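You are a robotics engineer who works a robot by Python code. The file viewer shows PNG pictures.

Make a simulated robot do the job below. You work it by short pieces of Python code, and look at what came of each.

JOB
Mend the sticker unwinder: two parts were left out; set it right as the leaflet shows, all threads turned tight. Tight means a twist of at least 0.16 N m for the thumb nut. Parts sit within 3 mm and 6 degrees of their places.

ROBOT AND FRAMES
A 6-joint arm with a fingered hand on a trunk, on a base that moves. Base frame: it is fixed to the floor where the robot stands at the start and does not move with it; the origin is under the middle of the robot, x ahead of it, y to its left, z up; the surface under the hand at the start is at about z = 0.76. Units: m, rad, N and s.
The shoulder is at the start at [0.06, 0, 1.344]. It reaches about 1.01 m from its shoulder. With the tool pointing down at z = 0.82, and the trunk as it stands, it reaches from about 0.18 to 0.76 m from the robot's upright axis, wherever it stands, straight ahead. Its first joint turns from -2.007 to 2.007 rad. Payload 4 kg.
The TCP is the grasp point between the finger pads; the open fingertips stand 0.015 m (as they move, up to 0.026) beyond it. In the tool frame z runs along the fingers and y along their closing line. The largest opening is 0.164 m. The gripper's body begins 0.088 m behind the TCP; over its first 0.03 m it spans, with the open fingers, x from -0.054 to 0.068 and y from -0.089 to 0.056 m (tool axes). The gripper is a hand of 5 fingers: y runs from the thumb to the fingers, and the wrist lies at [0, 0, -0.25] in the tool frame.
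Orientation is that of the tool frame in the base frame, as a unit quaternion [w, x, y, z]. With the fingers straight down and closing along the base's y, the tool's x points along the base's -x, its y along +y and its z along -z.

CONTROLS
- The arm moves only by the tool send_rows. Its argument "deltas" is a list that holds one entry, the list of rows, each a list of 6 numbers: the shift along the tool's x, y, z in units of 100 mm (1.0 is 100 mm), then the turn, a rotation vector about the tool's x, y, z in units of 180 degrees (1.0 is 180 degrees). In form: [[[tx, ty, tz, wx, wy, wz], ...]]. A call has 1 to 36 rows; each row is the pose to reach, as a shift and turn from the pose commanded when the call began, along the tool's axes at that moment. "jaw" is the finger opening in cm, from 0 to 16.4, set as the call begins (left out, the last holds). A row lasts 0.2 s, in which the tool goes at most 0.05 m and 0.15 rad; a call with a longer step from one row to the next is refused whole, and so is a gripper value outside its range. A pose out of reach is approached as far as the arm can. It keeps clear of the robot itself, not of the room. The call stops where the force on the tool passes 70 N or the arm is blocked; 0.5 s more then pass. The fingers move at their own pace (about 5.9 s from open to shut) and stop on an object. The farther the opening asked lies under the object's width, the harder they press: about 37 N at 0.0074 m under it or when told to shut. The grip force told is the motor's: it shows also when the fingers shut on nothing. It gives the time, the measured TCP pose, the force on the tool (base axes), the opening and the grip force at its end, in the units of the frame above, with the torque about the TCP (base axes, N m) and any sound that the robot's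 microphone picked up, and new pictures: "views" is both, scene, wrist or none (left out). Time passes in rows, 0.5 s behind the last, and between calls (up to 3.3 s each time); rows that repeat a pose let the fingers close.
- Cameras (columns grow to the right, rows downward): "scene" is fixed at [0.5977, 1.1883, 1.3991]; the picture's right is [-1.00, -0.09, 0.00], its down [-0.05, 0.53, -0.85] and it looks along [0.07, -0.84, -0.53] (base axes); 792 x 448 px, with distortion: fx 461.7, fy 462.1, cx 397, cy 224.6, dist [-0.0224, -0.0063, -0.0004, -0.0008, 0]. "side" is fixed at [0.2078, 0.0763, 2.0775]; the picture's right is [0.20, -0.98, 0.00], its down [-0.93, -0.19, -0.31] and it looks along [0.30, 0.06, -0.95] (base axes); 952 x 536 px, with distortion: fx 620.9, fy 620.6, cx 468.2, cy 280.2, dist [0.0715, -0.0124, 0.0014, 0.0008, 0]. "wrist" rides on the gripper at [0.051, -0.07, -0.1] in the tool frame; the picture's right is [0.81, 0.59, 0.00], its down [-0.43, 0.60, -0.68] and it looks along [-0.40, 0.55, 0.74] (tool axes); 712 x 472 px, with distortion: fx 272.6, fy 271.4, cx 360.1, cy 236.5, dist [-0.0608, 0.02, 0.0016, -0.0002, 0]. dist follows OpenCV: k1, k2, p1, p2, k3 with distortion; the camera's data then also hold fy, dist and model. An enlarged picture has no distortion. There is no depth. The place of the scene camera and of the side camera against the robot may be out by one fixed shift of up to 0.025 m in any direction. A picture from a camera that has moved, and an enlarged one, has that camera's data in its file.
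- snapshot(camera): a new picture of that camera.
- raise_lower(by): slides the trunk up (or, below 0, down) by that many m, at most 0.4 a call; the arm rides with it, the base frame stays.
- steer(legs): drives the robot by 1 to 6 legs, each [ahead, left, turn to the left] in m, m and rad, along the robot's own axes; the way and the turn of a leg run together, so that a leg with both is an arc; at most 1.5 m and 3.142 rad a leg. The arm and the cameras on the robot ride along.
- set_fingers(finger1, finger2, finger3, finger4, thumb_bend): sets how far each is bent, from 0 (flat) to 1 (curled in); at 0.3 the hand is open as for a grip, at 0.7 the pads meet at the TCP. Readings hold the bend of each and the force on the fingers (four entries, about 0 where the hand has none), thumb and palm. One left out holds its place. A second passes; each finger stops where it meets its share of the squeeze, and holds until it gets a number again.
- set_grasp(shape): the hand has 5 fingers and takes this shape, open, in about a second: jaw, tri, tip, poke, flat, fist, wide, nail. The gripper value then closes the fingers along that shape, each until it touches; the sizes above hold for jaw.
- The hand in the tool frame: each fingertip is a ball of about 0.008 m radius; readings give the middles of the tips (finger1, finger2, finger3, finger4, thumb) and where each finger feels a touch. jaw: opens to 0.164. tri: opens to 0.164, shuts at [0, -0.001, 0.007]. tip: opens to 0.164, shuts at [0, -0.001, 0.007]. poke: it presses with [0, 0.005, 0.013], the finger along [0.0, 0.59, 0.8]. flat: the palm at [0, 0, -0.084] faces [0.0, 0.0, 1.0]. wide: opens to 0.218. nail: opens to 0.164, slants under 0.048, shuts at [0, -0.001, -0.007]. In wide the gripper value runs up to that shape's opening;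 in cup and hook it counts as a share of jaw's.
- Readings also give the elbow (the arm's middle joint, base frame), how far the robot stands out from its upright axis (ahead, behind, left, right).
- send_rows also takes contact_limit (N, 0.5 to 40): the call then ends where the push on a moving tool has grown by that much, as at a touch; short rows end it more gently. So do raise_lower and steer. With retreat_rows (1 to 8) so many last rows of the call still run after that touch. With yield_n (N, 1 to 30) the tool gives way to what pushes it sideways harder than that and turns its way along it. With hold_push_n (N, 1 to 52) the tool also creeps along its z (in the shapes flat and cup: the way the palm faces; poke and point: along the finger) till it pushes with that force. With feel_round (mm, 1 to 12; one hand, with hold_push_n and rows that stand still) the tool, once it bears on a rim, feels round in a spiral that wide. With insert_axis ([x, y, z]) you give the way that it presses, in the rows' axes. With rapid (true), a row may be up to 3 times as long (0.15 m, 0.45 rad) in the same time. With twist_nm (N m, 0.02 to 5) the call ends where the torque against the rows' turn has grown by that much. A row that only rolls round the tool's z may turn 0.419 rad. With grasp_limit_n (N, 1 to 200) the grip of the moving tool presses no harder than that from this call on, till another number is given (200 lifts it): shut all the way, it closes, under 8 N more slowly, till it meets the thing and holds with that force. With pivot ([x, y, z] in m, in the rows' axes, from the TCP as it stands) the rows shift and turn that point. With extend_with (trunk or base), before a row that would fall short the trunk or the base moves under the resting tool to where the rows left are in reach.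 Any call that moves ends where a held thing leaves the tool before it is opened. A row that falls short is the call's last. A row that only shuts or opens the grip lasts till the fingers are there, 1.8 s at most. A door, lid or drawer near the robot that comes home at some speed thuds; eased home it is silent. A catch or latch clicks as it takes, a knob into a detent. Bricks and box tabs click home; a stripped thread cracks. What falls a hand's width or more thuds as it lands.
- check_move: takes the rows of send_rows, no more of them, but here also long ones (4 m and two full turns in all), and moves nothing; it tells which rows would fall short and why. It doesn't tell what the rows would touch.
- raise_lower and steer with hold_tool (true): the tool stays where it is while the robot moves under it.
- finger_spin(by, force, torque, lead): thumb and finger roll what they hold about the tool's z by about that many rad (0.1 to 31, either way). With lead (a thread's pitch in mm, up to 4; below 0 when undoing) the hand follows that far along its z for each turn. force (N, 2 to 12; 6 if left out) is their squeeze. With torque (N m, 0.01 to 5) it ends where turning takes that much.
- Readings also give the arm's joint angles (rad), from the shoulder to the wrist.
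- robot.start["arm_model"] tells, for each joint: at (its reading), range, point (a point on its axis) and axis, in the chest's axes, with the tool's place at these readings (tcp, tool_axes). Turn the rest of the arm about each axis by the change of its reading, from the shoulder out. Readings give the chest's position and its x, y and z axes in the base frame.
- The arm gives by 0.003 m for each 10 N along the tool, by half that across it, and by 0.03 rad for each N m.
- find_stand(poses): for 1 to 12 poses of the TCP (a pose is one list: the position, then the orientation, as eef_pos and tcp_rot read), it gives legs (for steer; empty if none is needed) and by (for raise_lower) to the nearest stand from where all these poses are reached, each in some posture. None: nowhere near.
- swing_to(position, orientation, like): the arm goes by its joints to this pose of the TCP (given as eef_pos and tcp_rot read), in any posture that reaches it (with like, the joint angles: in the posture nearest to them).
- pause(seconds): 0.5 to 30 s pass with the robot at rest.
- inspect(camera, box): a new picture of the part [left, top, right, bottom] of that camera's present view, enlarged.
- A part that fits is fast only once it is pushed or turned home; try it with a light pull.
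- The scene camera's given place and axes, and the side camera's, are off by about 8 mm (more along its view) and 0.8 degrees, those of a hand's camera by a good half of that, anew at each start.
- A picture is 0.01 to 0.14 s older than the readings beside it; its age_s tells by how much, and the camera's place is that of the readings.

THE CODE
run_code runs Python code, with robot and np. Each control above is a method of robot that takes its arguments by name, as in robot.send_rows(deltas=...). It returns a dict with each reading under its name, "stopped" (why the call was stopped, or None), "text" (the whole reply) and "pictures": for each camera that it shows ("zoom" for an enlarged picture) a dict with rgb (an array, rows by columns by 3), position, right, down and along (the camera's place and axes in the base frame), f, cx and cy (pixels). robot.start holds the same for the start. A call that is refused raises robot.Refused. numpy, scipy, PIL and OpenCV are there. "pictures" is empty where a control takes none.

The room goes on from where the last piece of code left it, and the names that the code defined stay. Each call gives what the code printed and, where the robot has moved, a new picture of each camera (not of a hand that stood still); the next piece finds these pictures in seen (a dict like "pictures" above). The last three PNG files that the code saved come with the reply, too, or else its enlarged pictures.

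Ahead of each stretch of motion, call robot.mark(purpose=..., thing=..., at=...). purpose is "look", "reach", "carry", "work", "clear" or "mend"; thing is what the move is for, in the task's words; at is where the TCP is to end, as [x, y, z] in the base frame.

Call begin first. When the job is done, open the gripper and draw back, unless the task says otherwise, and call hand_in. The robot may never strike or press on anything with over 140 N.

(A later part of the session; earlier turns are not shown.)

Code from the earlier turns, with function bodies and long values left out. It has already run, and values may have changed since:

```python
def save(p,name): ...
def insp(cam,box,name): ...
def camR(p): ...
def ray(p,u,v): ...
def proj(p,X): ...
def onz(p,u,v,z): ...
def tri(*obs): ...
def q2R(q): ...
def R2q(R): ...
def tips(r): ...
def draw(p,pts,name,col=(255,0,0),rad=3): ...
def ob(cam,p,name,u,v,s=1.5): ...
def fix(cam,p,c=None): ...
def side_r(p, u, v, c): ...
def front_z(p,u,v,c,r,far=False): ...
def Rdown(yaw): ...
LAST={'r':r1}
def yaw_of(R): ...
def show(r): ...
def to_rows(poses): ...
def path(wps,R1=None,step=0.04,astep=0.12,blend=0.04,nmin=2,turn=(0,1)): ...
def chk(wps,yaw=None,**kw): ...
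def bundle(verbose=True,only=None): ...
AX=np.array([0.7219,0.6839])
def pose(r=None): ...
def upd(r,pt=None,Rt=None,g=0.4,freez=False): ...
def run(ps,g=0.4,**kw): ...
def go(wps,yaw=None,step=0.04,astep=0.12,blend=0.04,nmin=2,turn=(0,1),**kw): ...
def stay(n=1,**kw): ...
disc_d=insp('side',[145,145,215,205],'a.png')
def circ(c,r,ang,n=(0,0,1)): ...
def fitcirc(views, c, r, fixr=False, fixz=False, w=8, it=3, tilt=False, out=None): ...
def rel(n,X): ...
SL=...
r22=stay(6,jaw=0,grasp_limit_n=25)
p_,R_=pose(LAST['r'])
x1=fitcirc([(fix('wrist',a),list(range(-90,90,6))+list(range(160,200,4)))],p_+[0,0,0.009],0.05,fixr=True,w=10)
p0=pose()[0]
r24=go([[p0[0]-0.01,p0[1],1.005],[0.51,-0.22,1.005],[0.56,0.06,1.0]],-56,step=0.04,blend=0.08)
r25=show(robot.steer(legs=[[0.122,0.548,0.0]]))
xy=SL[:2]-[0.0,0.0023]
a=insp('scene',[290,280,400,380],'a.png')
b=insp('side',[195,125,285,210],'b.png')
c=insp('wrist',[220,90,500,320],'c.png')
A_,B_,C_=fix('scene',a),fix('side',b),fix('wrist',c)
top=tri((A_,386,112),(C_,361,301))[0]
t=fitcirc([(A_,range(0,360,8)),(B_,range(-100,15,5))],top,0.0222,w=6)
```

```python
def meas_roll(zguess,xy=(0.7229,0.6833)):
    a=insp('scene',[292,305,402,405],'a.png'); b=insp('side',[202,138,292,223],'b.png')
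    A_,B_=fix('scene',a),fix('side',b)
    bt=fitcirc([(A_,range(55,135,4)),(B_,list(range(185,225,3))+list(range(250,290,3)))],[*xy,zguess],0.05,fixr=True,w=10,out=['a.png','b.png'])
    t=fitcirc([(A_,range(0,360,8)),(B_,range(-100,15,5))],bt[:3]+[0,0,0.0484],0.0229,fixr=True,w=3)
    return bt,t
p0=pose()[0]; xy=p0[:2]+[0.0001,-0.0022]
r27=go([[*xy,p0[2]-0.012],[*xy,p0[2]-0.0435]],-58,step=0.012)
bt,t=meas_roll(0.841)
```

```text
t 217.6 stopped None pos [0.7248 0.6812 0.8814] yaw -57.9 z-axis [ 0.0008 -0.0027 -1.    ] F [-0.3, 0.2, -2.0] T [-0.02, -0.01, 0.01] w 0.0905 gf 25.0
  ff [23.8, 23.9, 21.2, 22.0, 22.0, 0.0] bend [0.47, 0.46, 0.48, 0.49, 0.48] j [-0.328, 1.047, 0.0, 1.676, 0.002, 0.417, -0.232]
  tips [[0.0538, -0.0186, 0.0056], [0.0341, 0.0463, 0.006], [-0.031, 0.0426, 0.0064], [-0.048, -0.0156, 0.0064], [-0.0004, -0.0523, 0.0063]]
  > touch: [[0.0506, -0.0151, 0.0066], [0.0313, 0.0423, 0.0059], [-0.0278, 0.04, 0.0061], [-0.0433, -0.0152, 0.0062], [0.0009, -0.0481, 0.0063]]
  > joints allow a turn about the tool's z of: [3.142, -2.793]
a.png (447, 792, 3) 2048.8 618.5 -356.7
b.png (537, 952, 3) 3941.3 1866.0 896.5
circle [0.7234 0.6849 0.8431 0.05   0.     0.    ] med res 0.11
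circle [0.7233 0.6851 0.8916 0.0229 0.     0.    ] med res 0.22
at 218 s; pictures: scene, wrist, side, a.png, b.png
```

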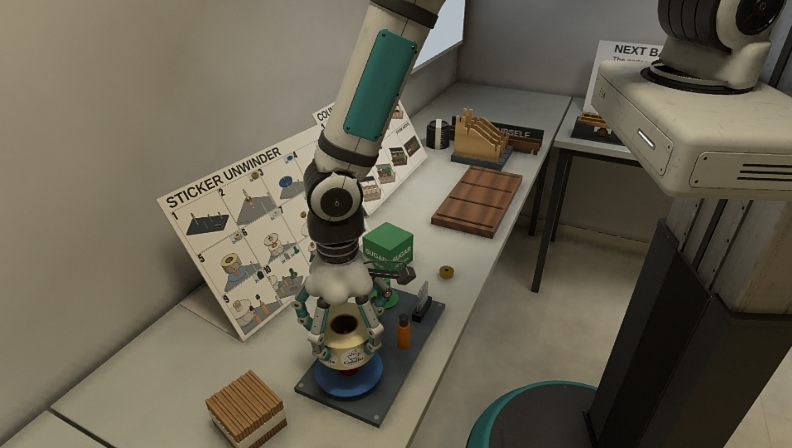

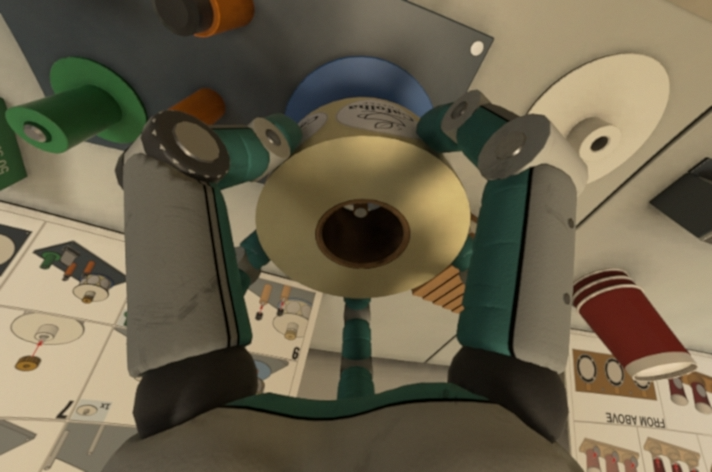

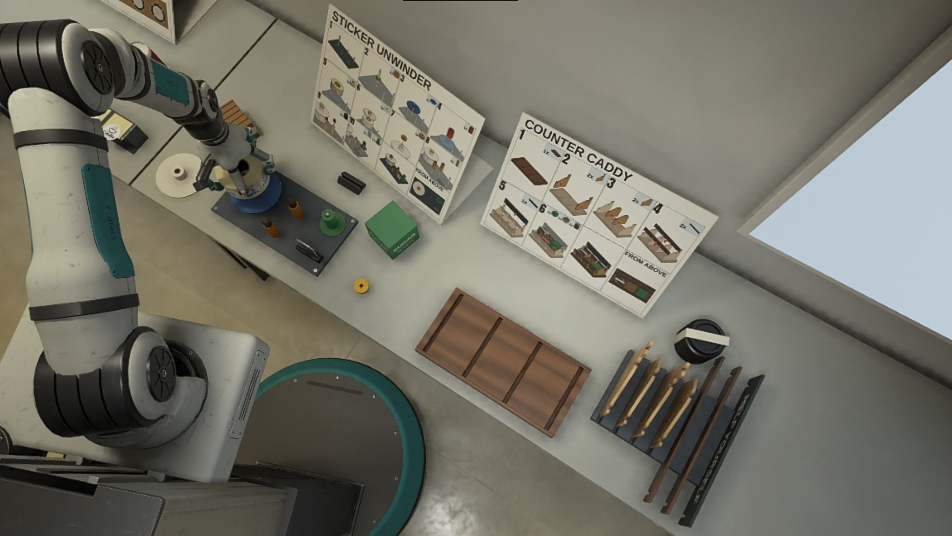

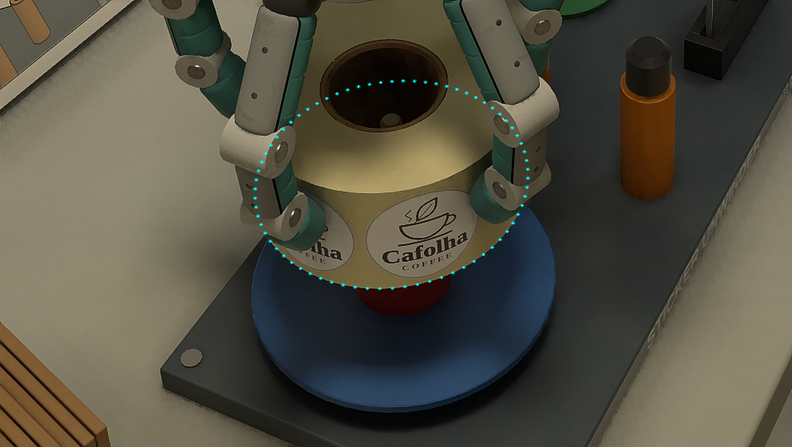

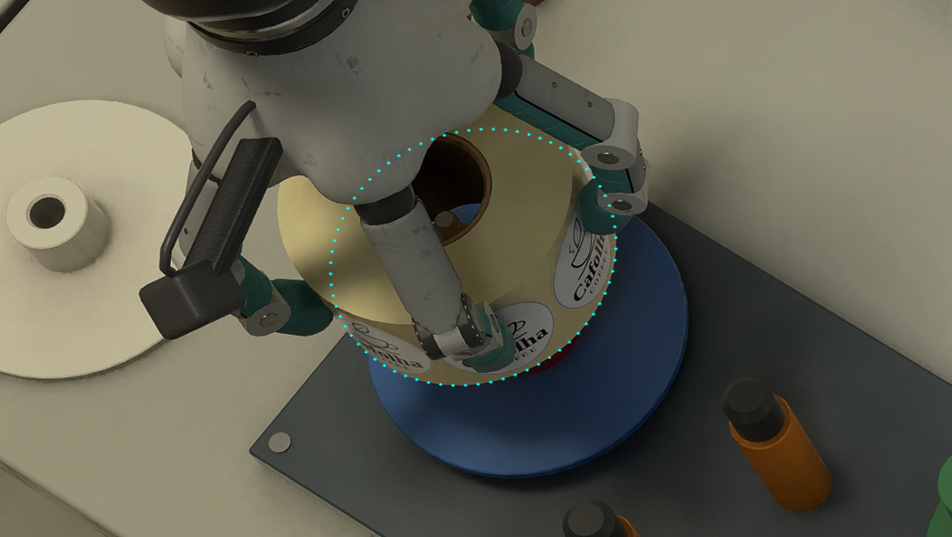

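```python
p0=pose()[0]; xy=p0[:2]+[-0.0008,-0.0012]; R=Rdown(np.radians(-58))
ps=[(np.r_[xy,p0[2]-d],R) for d in [0.001,0.003,0.005,0.007,0.009,0.011,0.014,0.018,0.022,0.026,0.03,0.034,0.038,0.042,0.046,0.049,0.052,0.054,0.056,0.058,0.06]]
r28=run(ps,contact_limit=6)
bt,t=meas_roll(r28['eef_pos'][2]-0.0387)
```

```text
t 222.2 stopped stopped in row 21: the force on the tool changed by as much as was asked; the commanded pose now lies on the row's line, as far along as the tool got pos [0.7222 0.6793 0.8276] yaw -57.9 z-axis [ 0.0008 -0.0027 -1.    ] F [-0.2, 0.1, -1.3] T [0.03, -0.01, -0.01] w 0.0904 gf 24.7
  ff [23.4, 25.3, 22.5, 22.5, 23.8, 0.0] bend [0.47, 0.46, 0.48, 0.49, 0.48] j [-0.323, 1.183, 0.0, 1.588, 0.003, 0.368, -0.239]
  tips [[0.0546, -0.0171, 0.0057], [0.0341, 0.0463, 0.006], [-0.0308, 0.0436, 0.006], [-0.048, -0.0156, 0.0064], [-0.0004, -0.0523, 0.0063]]
  > touch: [[0.0505, -0.0152, 0.0059], [0.031, 0.0417, 0.0057], [-0.0284, 0.0395, 0.0054], [-0.0438, -0.0139, 0.0057], [0.0006, -0.0469, 0.0062]]
  > joints allow a turn about the tool's z of: [3.142, -2.793]
  > stopped in row 21: the force on the tool changed by as much as was asked; the commanded pose now lies on the row's line, as far along as the tool got
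a.png (447, 792, 3) 2048.8 618.5 -356.7
b.png (537, 952, 3) 3941.3 1866.0 896.5
circle [0.7225 0.6823 0.7881 0.05   0.     0.    ] med res 0.12
circle [0.7224 0.6826 0.8364 0.0229 0.     0.    ] med res 0.13
at 222 s; pictures: scene, wrist, side, a.png, b.png
```

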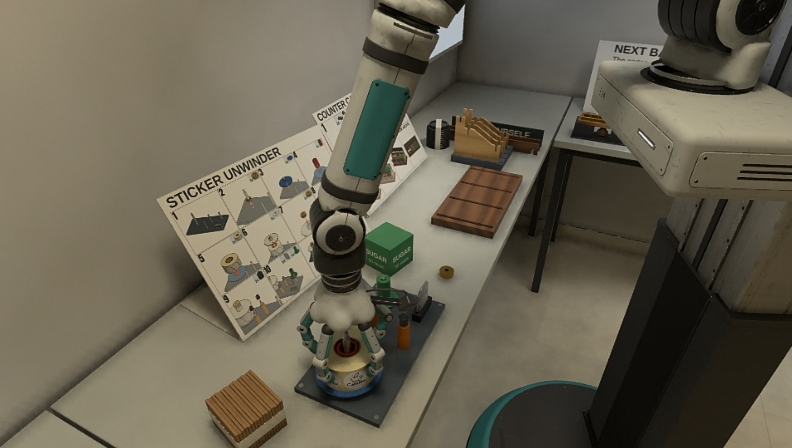

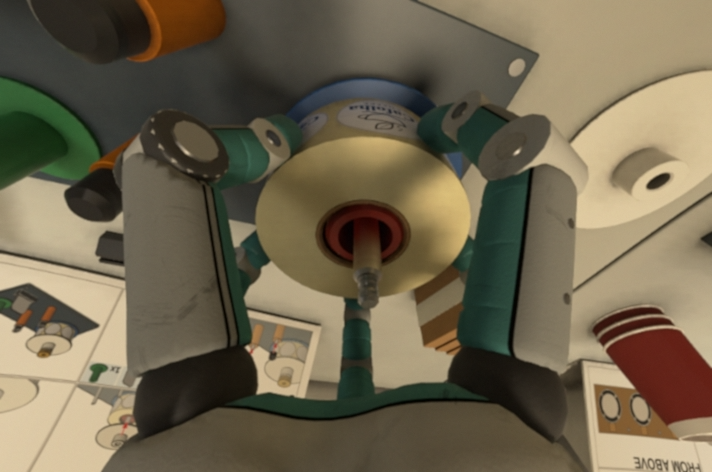

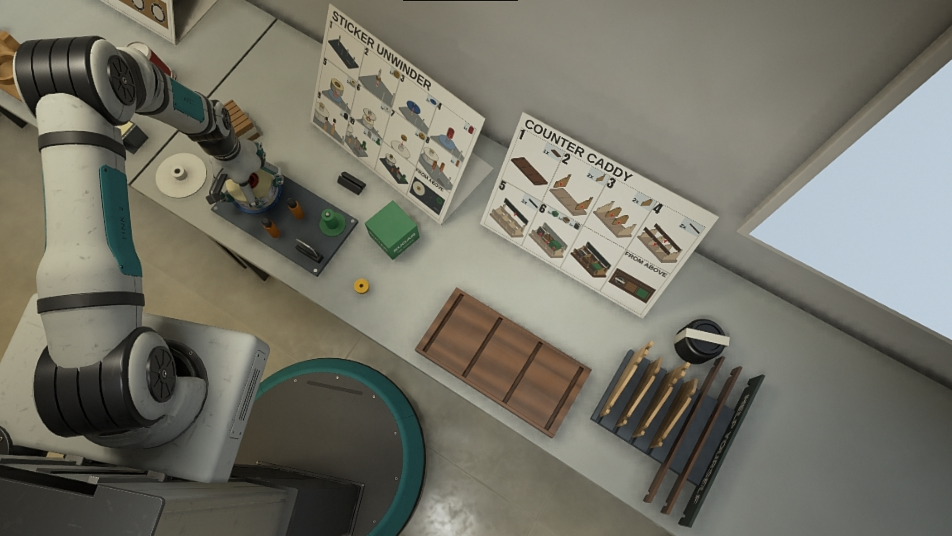

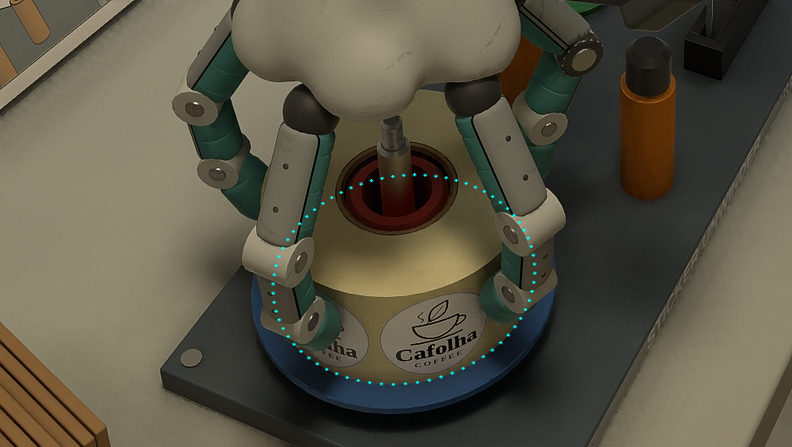

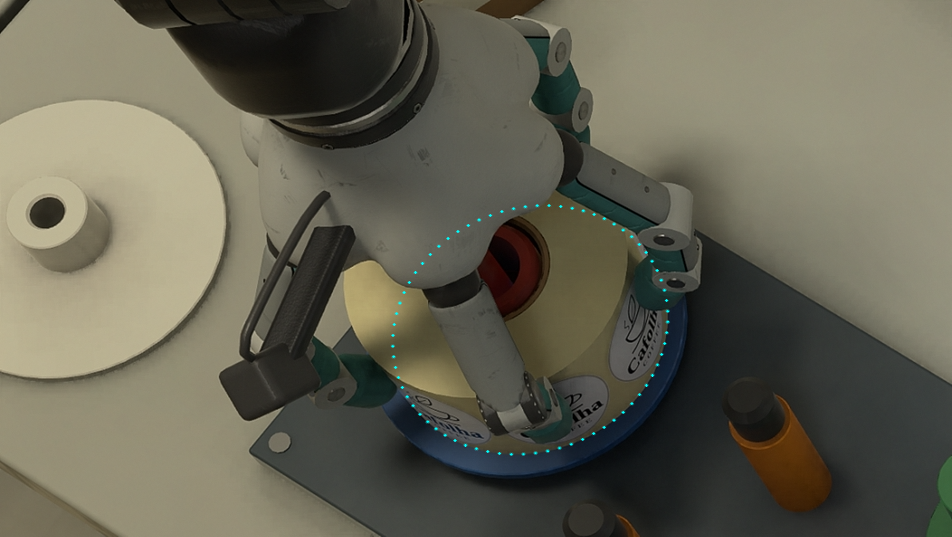

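```python
dc=fitcirc([(fix('side',disc_d),range(-20,140,6))],[0.7317,0.8755,0.7645],0.0578,fixz=True,w=10)
p0=pose()[0]
r29=go([p0+[-0.0004,0.0013,-0.0004]],-58,g=0.2)
bt,t=meas_roll(0.788,AX)
robot.mark(purpose='clear',thing='sticker roll',at=[*map(float,AX),0.915])
stay(2,jaw=11.6)
p0=pose()[0]
go([[p0[0],p0[1],0.915]],-58,step=0.03)
robot.mark(purpose='reach',thing='white top disc',at=[0.7317,0.8755,0.784])
r=show(robot.set_grasp(shape='tip'))
DS=np.array([0.7317,0.8757])
r30=go([[*DS,0.915],[*DS,0.81]],-62,nmin=22,jaw=4.3,blend=0.05)
c=insp('wrist',[240,70,480,290],'c.png')
```

```text
circle [0.7323 0.874  0.7645 0.0578 0.     0.    ] med res 0.17
t 222.8 stopped None pos [0.7206 0.6817 0.8258] yaw -57.9 z-axis [-0.001  -0.0018 -1.    ] F [0.0, -0.4, -2.4] T [-0.02, -0.04, -0.03] w 0.0904 gf 25.2
  ff [23.5, 25.2, 22.3, 22.5, 23.7, 0.0] bend [0.47, 0.46, 0.48, 0.49, 0.48] j [-0.328, 1.182, 0.0, 1.592, 0.002, 0.367, -0.232]
  tips [[0.0546, -0.0171, 0.0057], [0.0341, 0.0463, 0.006], [-0.0308, 0.0436, 0.006], [-0.048, -0.0156, 0.0064], [-0.0004, -0.0523, 0.0063]]
  > touch: [[0.0491, -0.0151, 0.0064], [0.0313, 0.0422, 0.007], [-0.0281, 0.0404, 0.0059], [-0.0439, -0.0149, 0.0056], [0.0011, -0.0463, 0.0066]]
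  > joints allow a turn about the tool's z of: [3.142, -2.793]
a.png (447, 792, 3) 2048.8 618.5 -356.7
b.png (537, 952, 3) 3941.3 1866.0 896.5
circle [0.7211 0.6842 0.7881 0.05   0.     0.    ] med res 0.1
circle [0.721  0.6845 0.8364 0.0229 0.     0.    ] med res 0.22
t 224.4 stopped None pos [0.7205 0.6816 0.8257] yaw -57.9 z-axis [ 0.0008 -0.0027 -1.    ] F [-0.1, -0.6, -0.1] T [-0.04, 0.0, 0.01] w 0.1163 gf 0.1
  ff [0.0, 0.0, 0.0, 0.0, 0.0, 0.1] bend [0.42, 0.42, 0.42, 0.42, 0.41] j [-0.328, 1.183, 0.0, 1.592, 0.002, 0.365, -0.232]
  tips [[0.0632, -0.0195, 0.006], [0.0386, 0.0541, 0.0053], [-0.0388, 0.0526, 0.0056], [-0.0632, -0.0207, 0.0065], [-0.0004, -0.0659, 0.007]]
  > mean force: [0.15, 0.13, -0.01]
  > joints allow a turn about the tool's z of: [3.142, -2.793]
t 225.6 stopped None pos [0.7235 0.6827 0.9142] yaw -57.9 z-axis [ 0.0008 -0.0027 -1.    ] F [0.0, -0.1, -0.2] T [0.01, 0.0, -0.01] w 0.1163 gf 0.1
  ff [0.0, 0.0, 0.0, 0.0, 0.1, 0.1] bend [0.42, 0.42, 0.42, 0.42, 0.41] j [-0.33, 0.969, 0.0, 1.719, 0.002, 0.452, -0.23]
  tips [[0.0622, -0.021, 0.0059], [0.0386, 0.0533, 0.0059], [-0.0388, 0.0526, 0.0056], [-0.0634, -0.02, 0.0074], [-0.0004, -0.0659, 0.007]]
  > joints allow a turn about the tool's z of: [3.142, -2.793]
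t 226.5 stopped None pos [0.7238 0.6828 0.9139] yaw -57.9 z-axis [ 0.0008 -0.0027 -1.    ] F [1.0, -0.5, -0.8] T [-0.02, -0.01, 0.01] w 0.1628 gf 0.1
  ff [0.0, 0.1, 0.0, 0.0, 0.0, 0.1] bend [0.1, 0.3, 0.3, 0.0, 0.31] j [-0.33, 0.97, 0.0, 1.717, 0.002, 0.454, -0.23]
  tips [[0.1092, -0.0353, -0.0076], [0.0527, 0.0728, 0.0055], [-0.0528, 0.0724, 0.0068], [-0.1112, -0.0355, -0.0098], [0.0001, -0.0896, 0.0073]]
t 231.2 stopped None pos [0.7305 0.8764 0.8106] yaw -62.2 z-axis [-0.0058  0.0058 -1.    ] F [-0.2, 0.7, -0.7] T [0.03, -0.04, 0.0] w 0.0421 gf 0.1
  ff [0.0, 0.0, 0.0, 0.1, 0.1, 0.0] bend [0.0, 0.6, 0.6, 0.0, 0.6] j [-0.618, 1.393, 0.0, 1.124, 0.016, 0.625, 0.119]
  tips [[0.1124, -0.0358, -0.0109], [0.0181, 0.0238, 0.0069], [-0.017, 0.0227, 0.0068], [-0.1129, -0.0362, -0.0108], [0.0003, -0.0294, 0.0073]]
  > joints allow a turn about the tool's z of: [2.793, -3.142]
c.png (475, 712, 3) 569.1 356.0 361.2
at 231 s; pictures: scene, wrist, side, a.png, b.png, c.png
```

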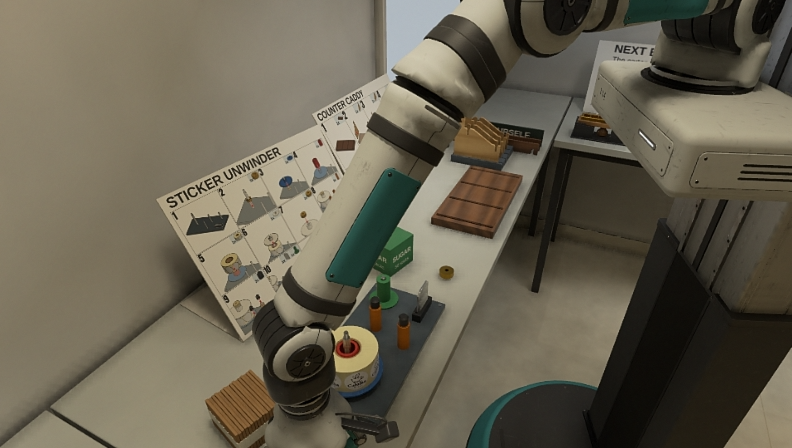

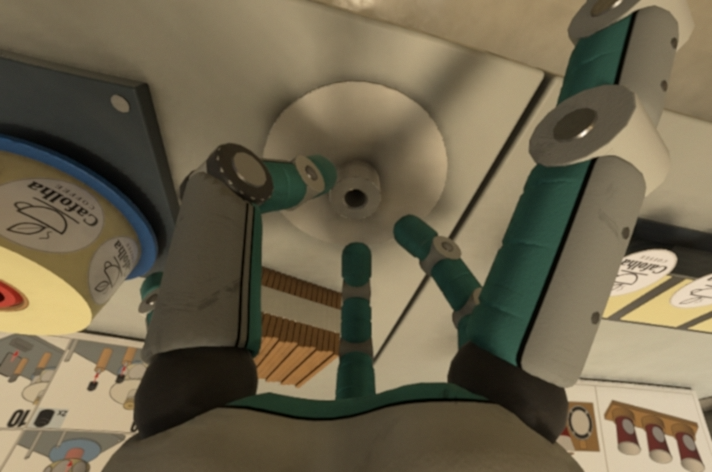

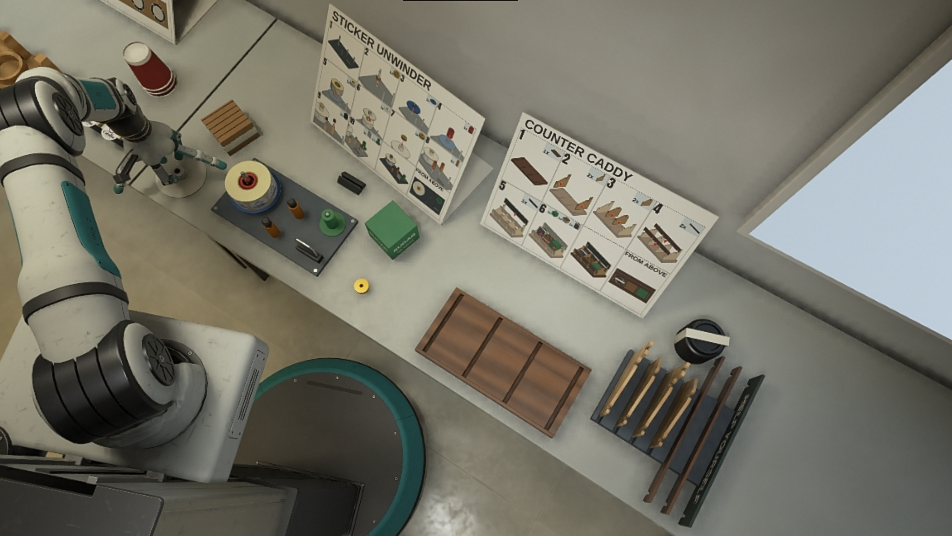

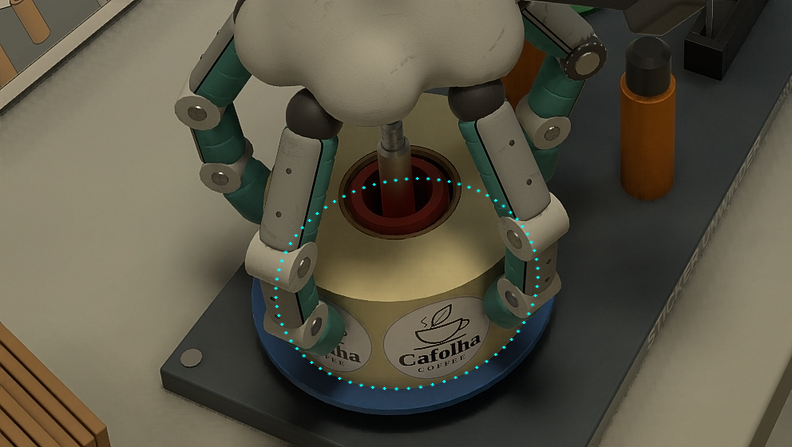

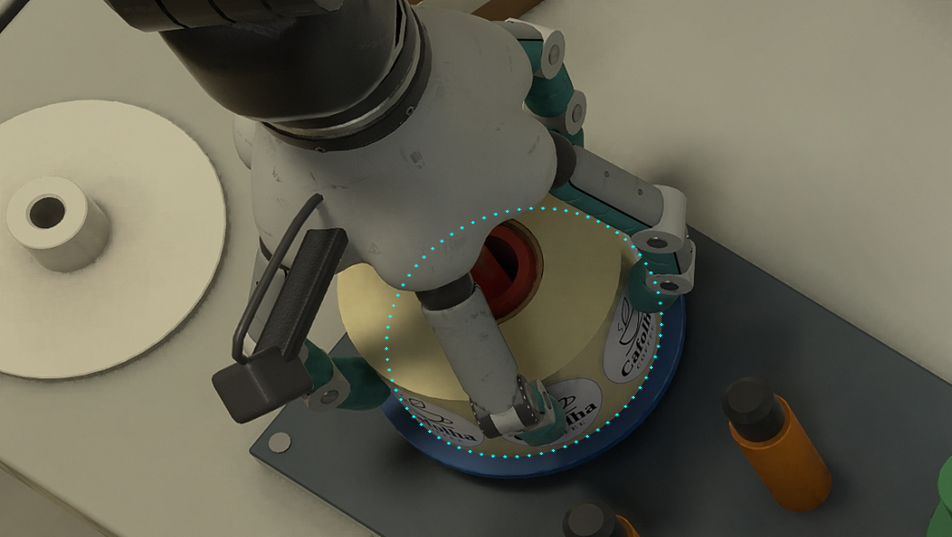

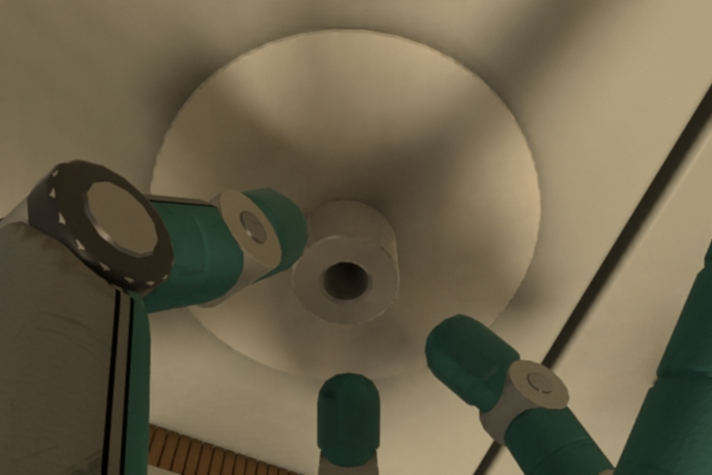

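```python
X=onz(fix('wrist',c),346,280,0.7845); print(X)
xy=(X[:2]+DS)/2
go([[*xy,0.783]],-62,step=0.015)
r31=stay(5,jaw=0,grasp_limit_n=15)
assert r31['width']>0.018 and r31['gripper_force']>10
robot.mark(purpose='carry',thing='white top disc',at=[*map(float,AX),0.859])
p0=pose()[0]
r32=go([[p0[0],p0[1],0.93],[*AX,0.935],[*AX,0.904]],-62,step=0.03,blend=0.035)
a=insp('scene',[290,290,400,390],'a.png')
b=insp('side',[200,135,290,215],'b.png')
c=insp('wrist',[240,70,480,290],'c.png')
```

```text
[0.7317 0.8734 0.7845]
t 232.2 stopped None pos [0.7312 0.8739 0.7834] yaw -62.1 z-axis [ 0.0014  0.0062 -1.    ] F [0.5, -0.4, 0.5] T [-0.02, -0.03, -0.02] w 0.0421 gf 0.1
  ff [0.0, 0.0, 0.0, 0.0, 0.0, 0.0] bend [0.0, 0.6, 0.6, 0.0, 0.6] j [-0.616, 1.464, 0.0, 1.061, 0.009, 0.609, 0.122]
  tips [[0.1124, -0.0358, -0.0109], [0.0181, 0.0238, 0.0069], [-0.017, 0.0227, 0.0068], [-0.1129, -0.0362, -0.0108], [0.0003, -0.0294, 0.0073]]
  > joints allow a turn about the tool's z of: [2.793, -3.142]
t 234.4 stopped None pos [0.7313 0.874  0.7834] yaw -62.1 z-axis [ 0.0014  0.0062 -1.    ] F [0.2, 1.0, -0.4] T [-0.01, -0.01, -0.02] w 0.0252 gf 15.2
  ff [0.0, 8.7, 9.0, 0.0, 14.5, 0.0] bend [0.25, 0.64, 0.65, 0.26, 0.64] j [-0.616, 1.464, 0.0, 1.063, 0.009, 0.609, 0.122]
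  tips [[0.0908, -0.0301, 0.0036], [0.0122, 0.0156, 0.0062], [-0.0108, 0.0157, 0.0051], [-0.0913, -0.0286, 0.0037], [0.0001, -0.0201, 0.0055]]
  > mean force: [0.01, 0.07, 0.18]
  > touch: [-, [0.0092, 0.0109, 0.0061], [-0.0076, 0.0109, 0.0059], -, [-0.0008, -0.015, 0.0061]]
  > joints allow a turn about the tool's z of: [2.793, -3.142]
t 237.9 stopped None pos [0.7212 0.6839 0.9056] yaw -62.0 z-axis [ 0.0034 -0.0021 -1.    ] F [1.1, 0.4, -0.6] T [0.02, 0.02, -0.01] w 0.0252 gf 14.8
  ff [0.0, 8.3, 8.7, 0.0, 14.7, 0.0] bend [0.27, 0.64, 0.65, 0.27, 0.64] j [-0.332, 0.988, 0.0, 1.712, -0.003, 0.436, -0.152]
  tips [[0.0885, -0.0293, 0.0046], [0.0122, 0.0156, 0.0062], [-0.0123, 0.0147, 0.0061], [-0.0886, -0.0283, 0.0046], [0.0001, -0.0201, 0.0055]]
  > touch: [-, [0.0106, 0.0109, 0.0057], [-0.0088, 0.0114, 0.0064], -, [0.0001, -0.0149, 0.0048]]
  > joints allow a turn about the tool's z of: [3.142, -2.793]
a.png (447, 792, 3) 2052.2 627.8 -290.8
b.png (537, 952, 3) 4186.1 1965.2 972.2
c.png (475, 712, 3) 569.1 356.0 361.2
at 238 s; pictures: scene, wrist, side, a.png, b.png, c.png
```

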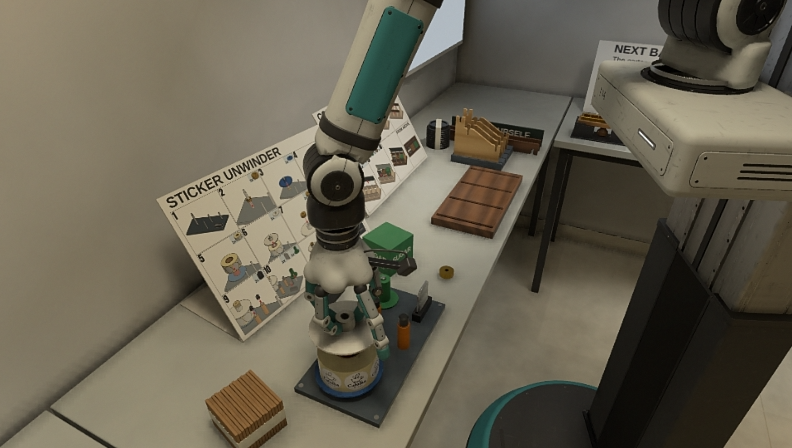

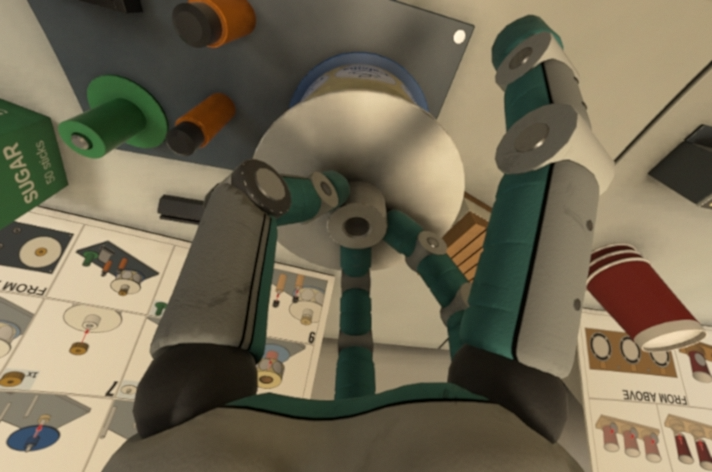

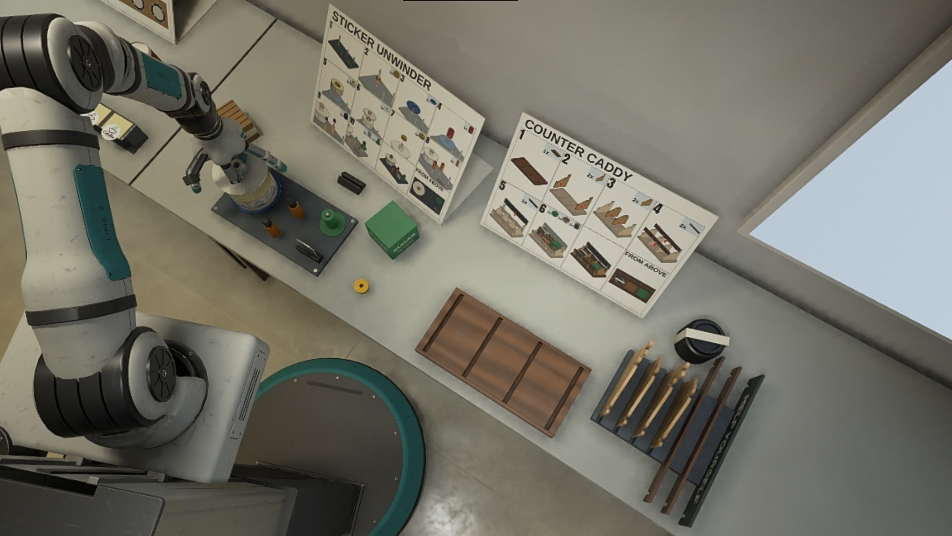

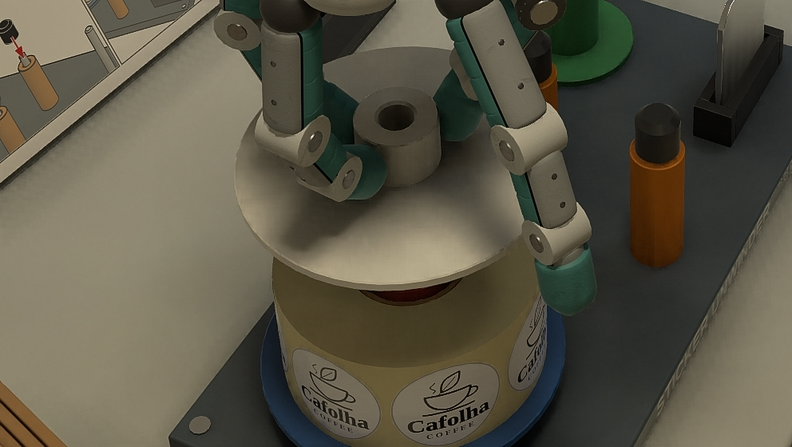

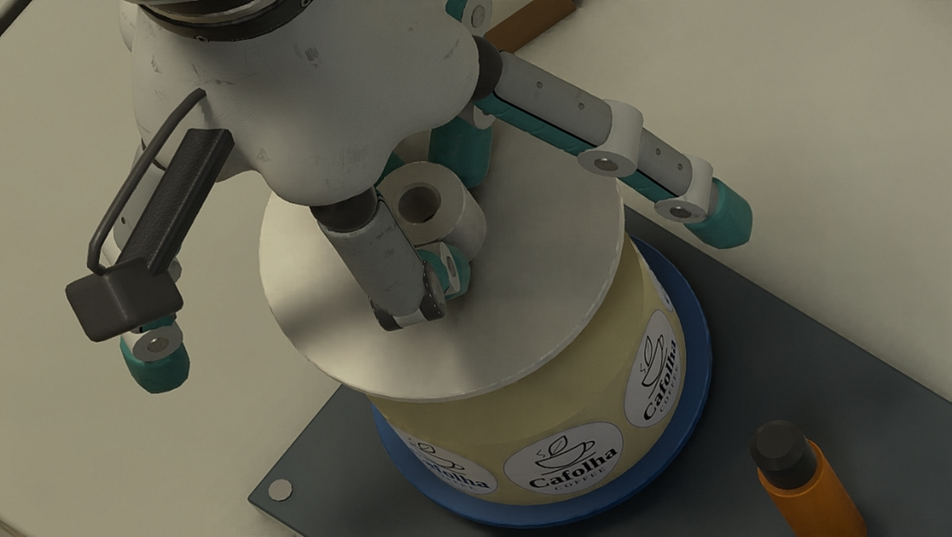

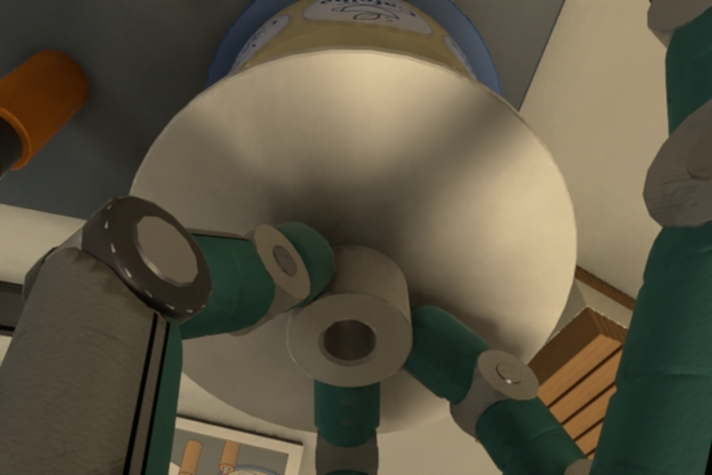

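```python
A_,B_,C_=fix('scene',a),fix('side',b),fix('wrist',c)
top=tri((A_,395,116),(B_,419,203)); print(top)
t=fitcirc([(A_,range(0,360,10)),(B_,range(0,360,10))],top[0],0.0068,w=3)
t2=fitcirc([(A_,list(range(0,140,5))+list(range(250,305,4))),(B_,list(range(100,200,5))+list(range(300,320,4)))],t[:3]-[0,0,0.022],0.0578,w=6,tilt=False,out=['a.png','b.png'])
print(pose())
```

```text
(array([0.7217, 0.6837, 0.9073]), [0.0001, 0.0001])
circle [0.7214 0.684  0.9069 0.0064 0.     0.    ] med res 0.23
circle [0.7215 0.6838 0.8873 0.058  0.     0.    ] med res 0.27
(array([0.7216, 0.6839, 0.9046]), array([[-0.4694,  0.883 ,  0.0014],
       [ 0.883 ,  0.4694, -0.0008],
       [-0.0014,  0.0008, -1.    ]]))
at 238 s; pictures: a.png, b.png
```

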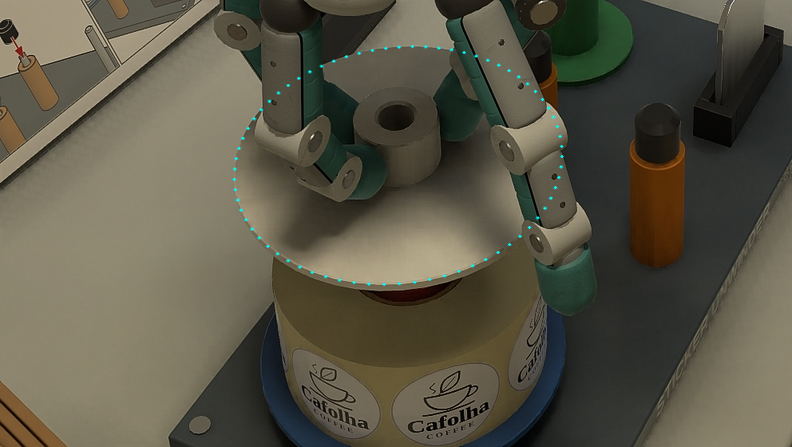

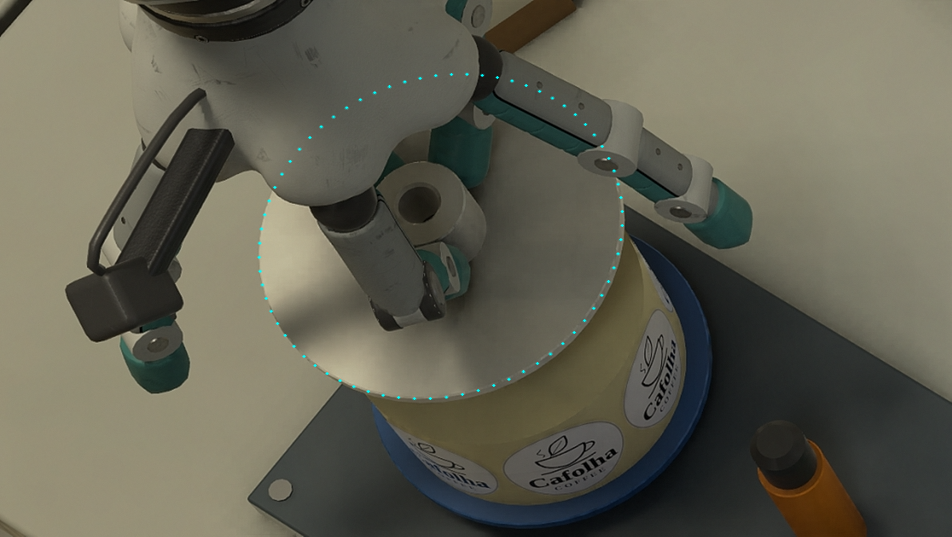

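```python
p0=pose()[0]; xy=p0[:2]+[0.0003,0.0003]; R=Rdown(np.radians(-62))
ps=[(np.r_[xy,p0[2]-d],R) for d in [0.002,0.005,0.008,0.011,0.014,0.017,0.019,0.021,0.023,0.025,0.028,0.032,0.036,0.04,0.043,0.045,0.047,0.049,0.051]]
r33=run(ps,contact_limit=4)
a=insp('scene',[292,305,402,405],'a.png'); b=insp('side',[202,138,292,223],'b.png')
A_,B_=fix('scene',a),fix('side',b)
t2=fitcirc([(A_,list(range(0,140,5))+list(range(250,305,4))),(B_,list(range(100,200,5))+list(range(300,320,4)))],[*AX,r33['eef_pos'][2]-0.0185],0.058,w=6,out=['a.png','b.png'])
```

```text
t 240.8 stopped stopped in row 12: the force on the tool changed by as much as was asked; the commanded pose now lies on the row's line, as far along as the tool got pos [0.7237 0.6849 0.8808] yaw -62.0 z-axis [ 0.0034 -0.0021 -1.    ] F [-1.8, -0.6, 0.7] T [-0.03, 0.03, 0.01] w 0.0252 gf 14.6
  ff [0.0, 8.2, 8.4, 0.1, 15.3, 0.0] bend [0.27, 0.64, 0.65, 0.27, 0.64] j [-0.333, 1.052, 0.0, 1.672, -0.003, 0.414, -0.15]
  tips [[0.0885, -0.0293, 0.0046], [0.0122, 0.0156, 0.0062], [-0.0123, 0.0147, 0.0061], [-0.0886, -0.0283, 0.0046], [0.0001, -0.0201, 0.0055]]
  > touch: [-, [0.0102, 0.0114, 0.006], [-0.0086, 0.0106, 0.0065], -, [-0.0008, -0.0151, 0.0063]]
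  > joints allow a turn about the tool's z of: [3.142, -2.793]
  > stopped in row 12: the force on the tool changed by as much as was asked; the commanded pose now lies on the row's line, as far along as the tool got
a.png (447, 792, 3) 2048.8 618.5 -356.7
b.png (537, 952, 3) 3941.3 1866.0 896.5
circle [0.7225 0.684  0.8617 0.0583 0.     0.    ] med res 0.24
at 241 s; pictures: scene, wrist, side, a.png, b.png
```

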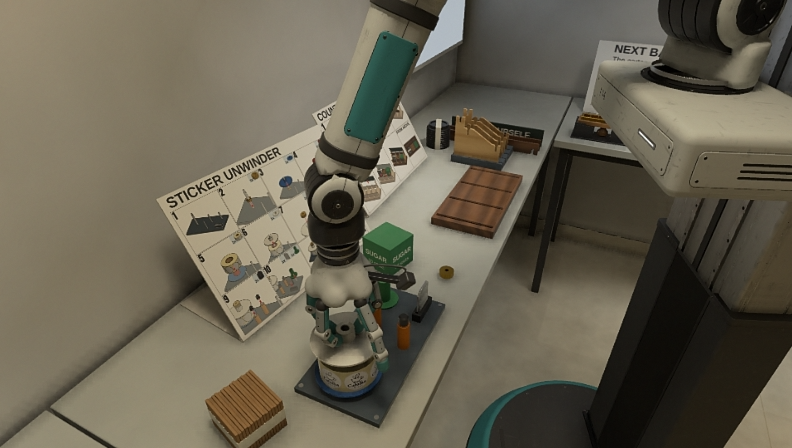

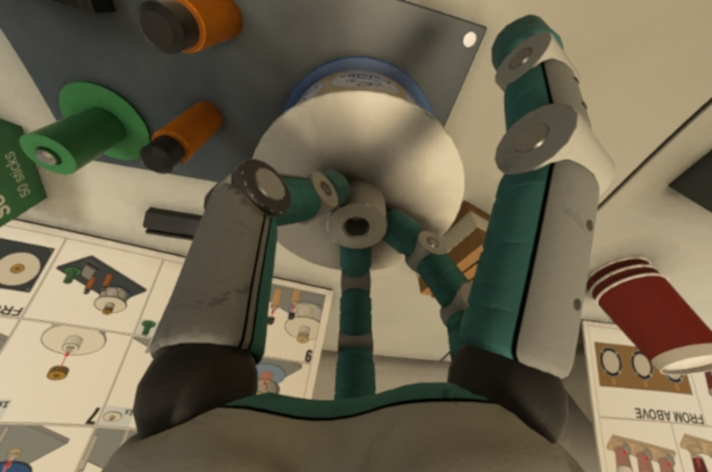

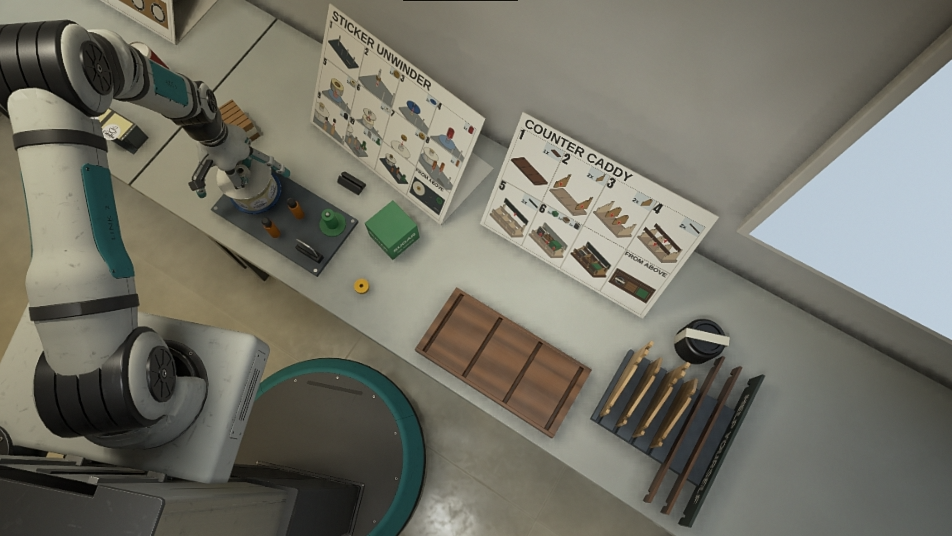

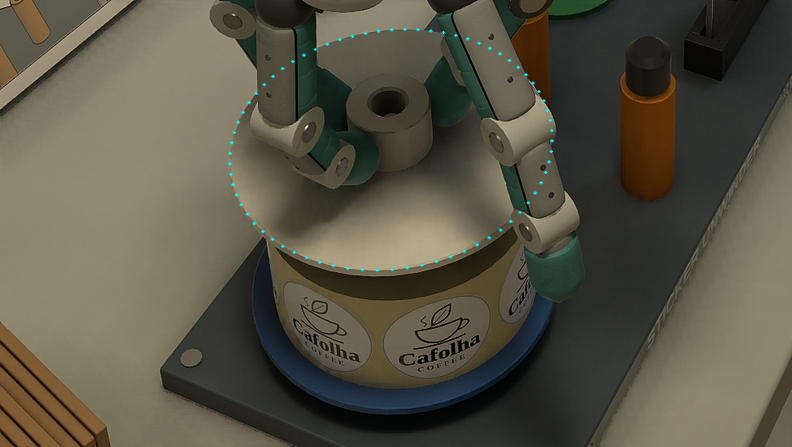

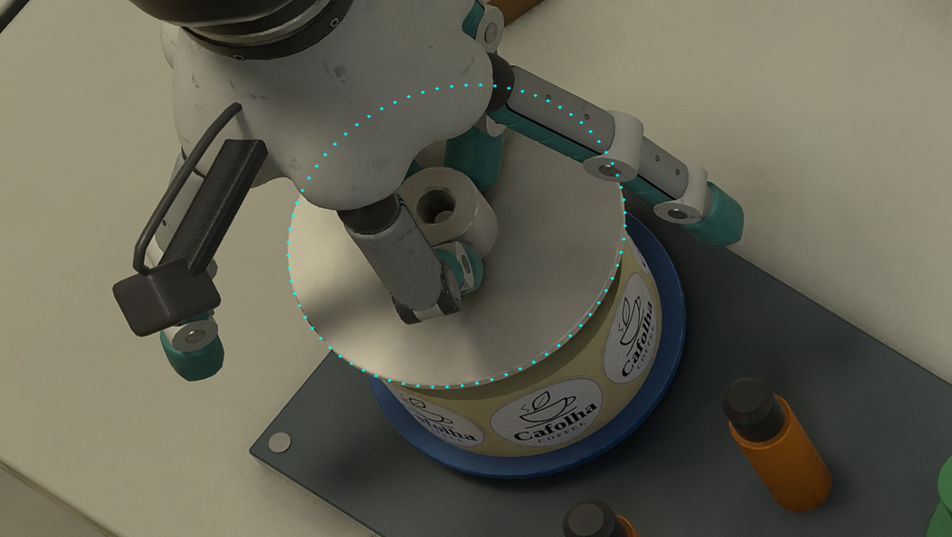

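```python
p0=pose()[0]; xy=p0[:2]+[-0.0009,-0.0001]
ps=[(np.r_[xy,p0[2]-d],R) for d in [0.0003,0.002,0.004,0.007,0.01,0.013,0.016,0.018,0.02,0.022,0.024,0.026]]
r34=run(ps,contact_limit=6)
a=insp('scene',[292,305,402,405],'a.png'); b=insp('side',[202,138,292,223],'b.png')
A_,B_=fix('scene',a),fix('side',b)
t2=fitcirc([(A_,list(range(0,140,5))+list(range(250,305,4))),(B_,list(range(100,200,5))+list(range(300,320,4)))],[*AX,r34['eef_pos'][2]-0.0185],0.058,w=6,out=['a.png','b.png'])
```

```text
t 243.7 stopped None pos [0.7226 0.6833 0.8575] yaw -62.0 z-axis [ 0.0034 -0.0021 -1.    ] F [-0.3, 0.3, 5.0] T [0.01, 0.04, -0.01] w 0.0252 gf 15.6
  ff [0.1, 8.1, 8.9, 0.0, 15.7, 0.1] bend [0.27, 0.64, 0.65, 0.27, 0.64] j [-0.332, 1.108, 0.0, 1.639, -0.002, 0.389, -0.154]
  tips [[0.0885, -0.0293, 0.0046], [0.0122, 0.0156, 0.0062], [-0.0118, 0.0157, 0.0063], [-0.0886, -0.0283, 0.0046], [0.0001, -0.0201, 0.0055]]
  > touch: [-, [0.0093, 0.0103, 0.0059], [-0.0085, 0.0115, 0.0064], -, [-0.0001, -0.0147, 0.0063]]
  > joints allow a turn about the tool's z of: [3.142, -2.793]
a.png (447, 792, 3) 2048.8 618.5 -356.7
b.png (537, 952, 3) 3941.3 1866.0 896.5
circle [0.7221 0.6839 0.8397 0.058  0.     0.    ] med res 0.22
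at 244 s; pictures: scene, wrist, side, a.png, b.png
```

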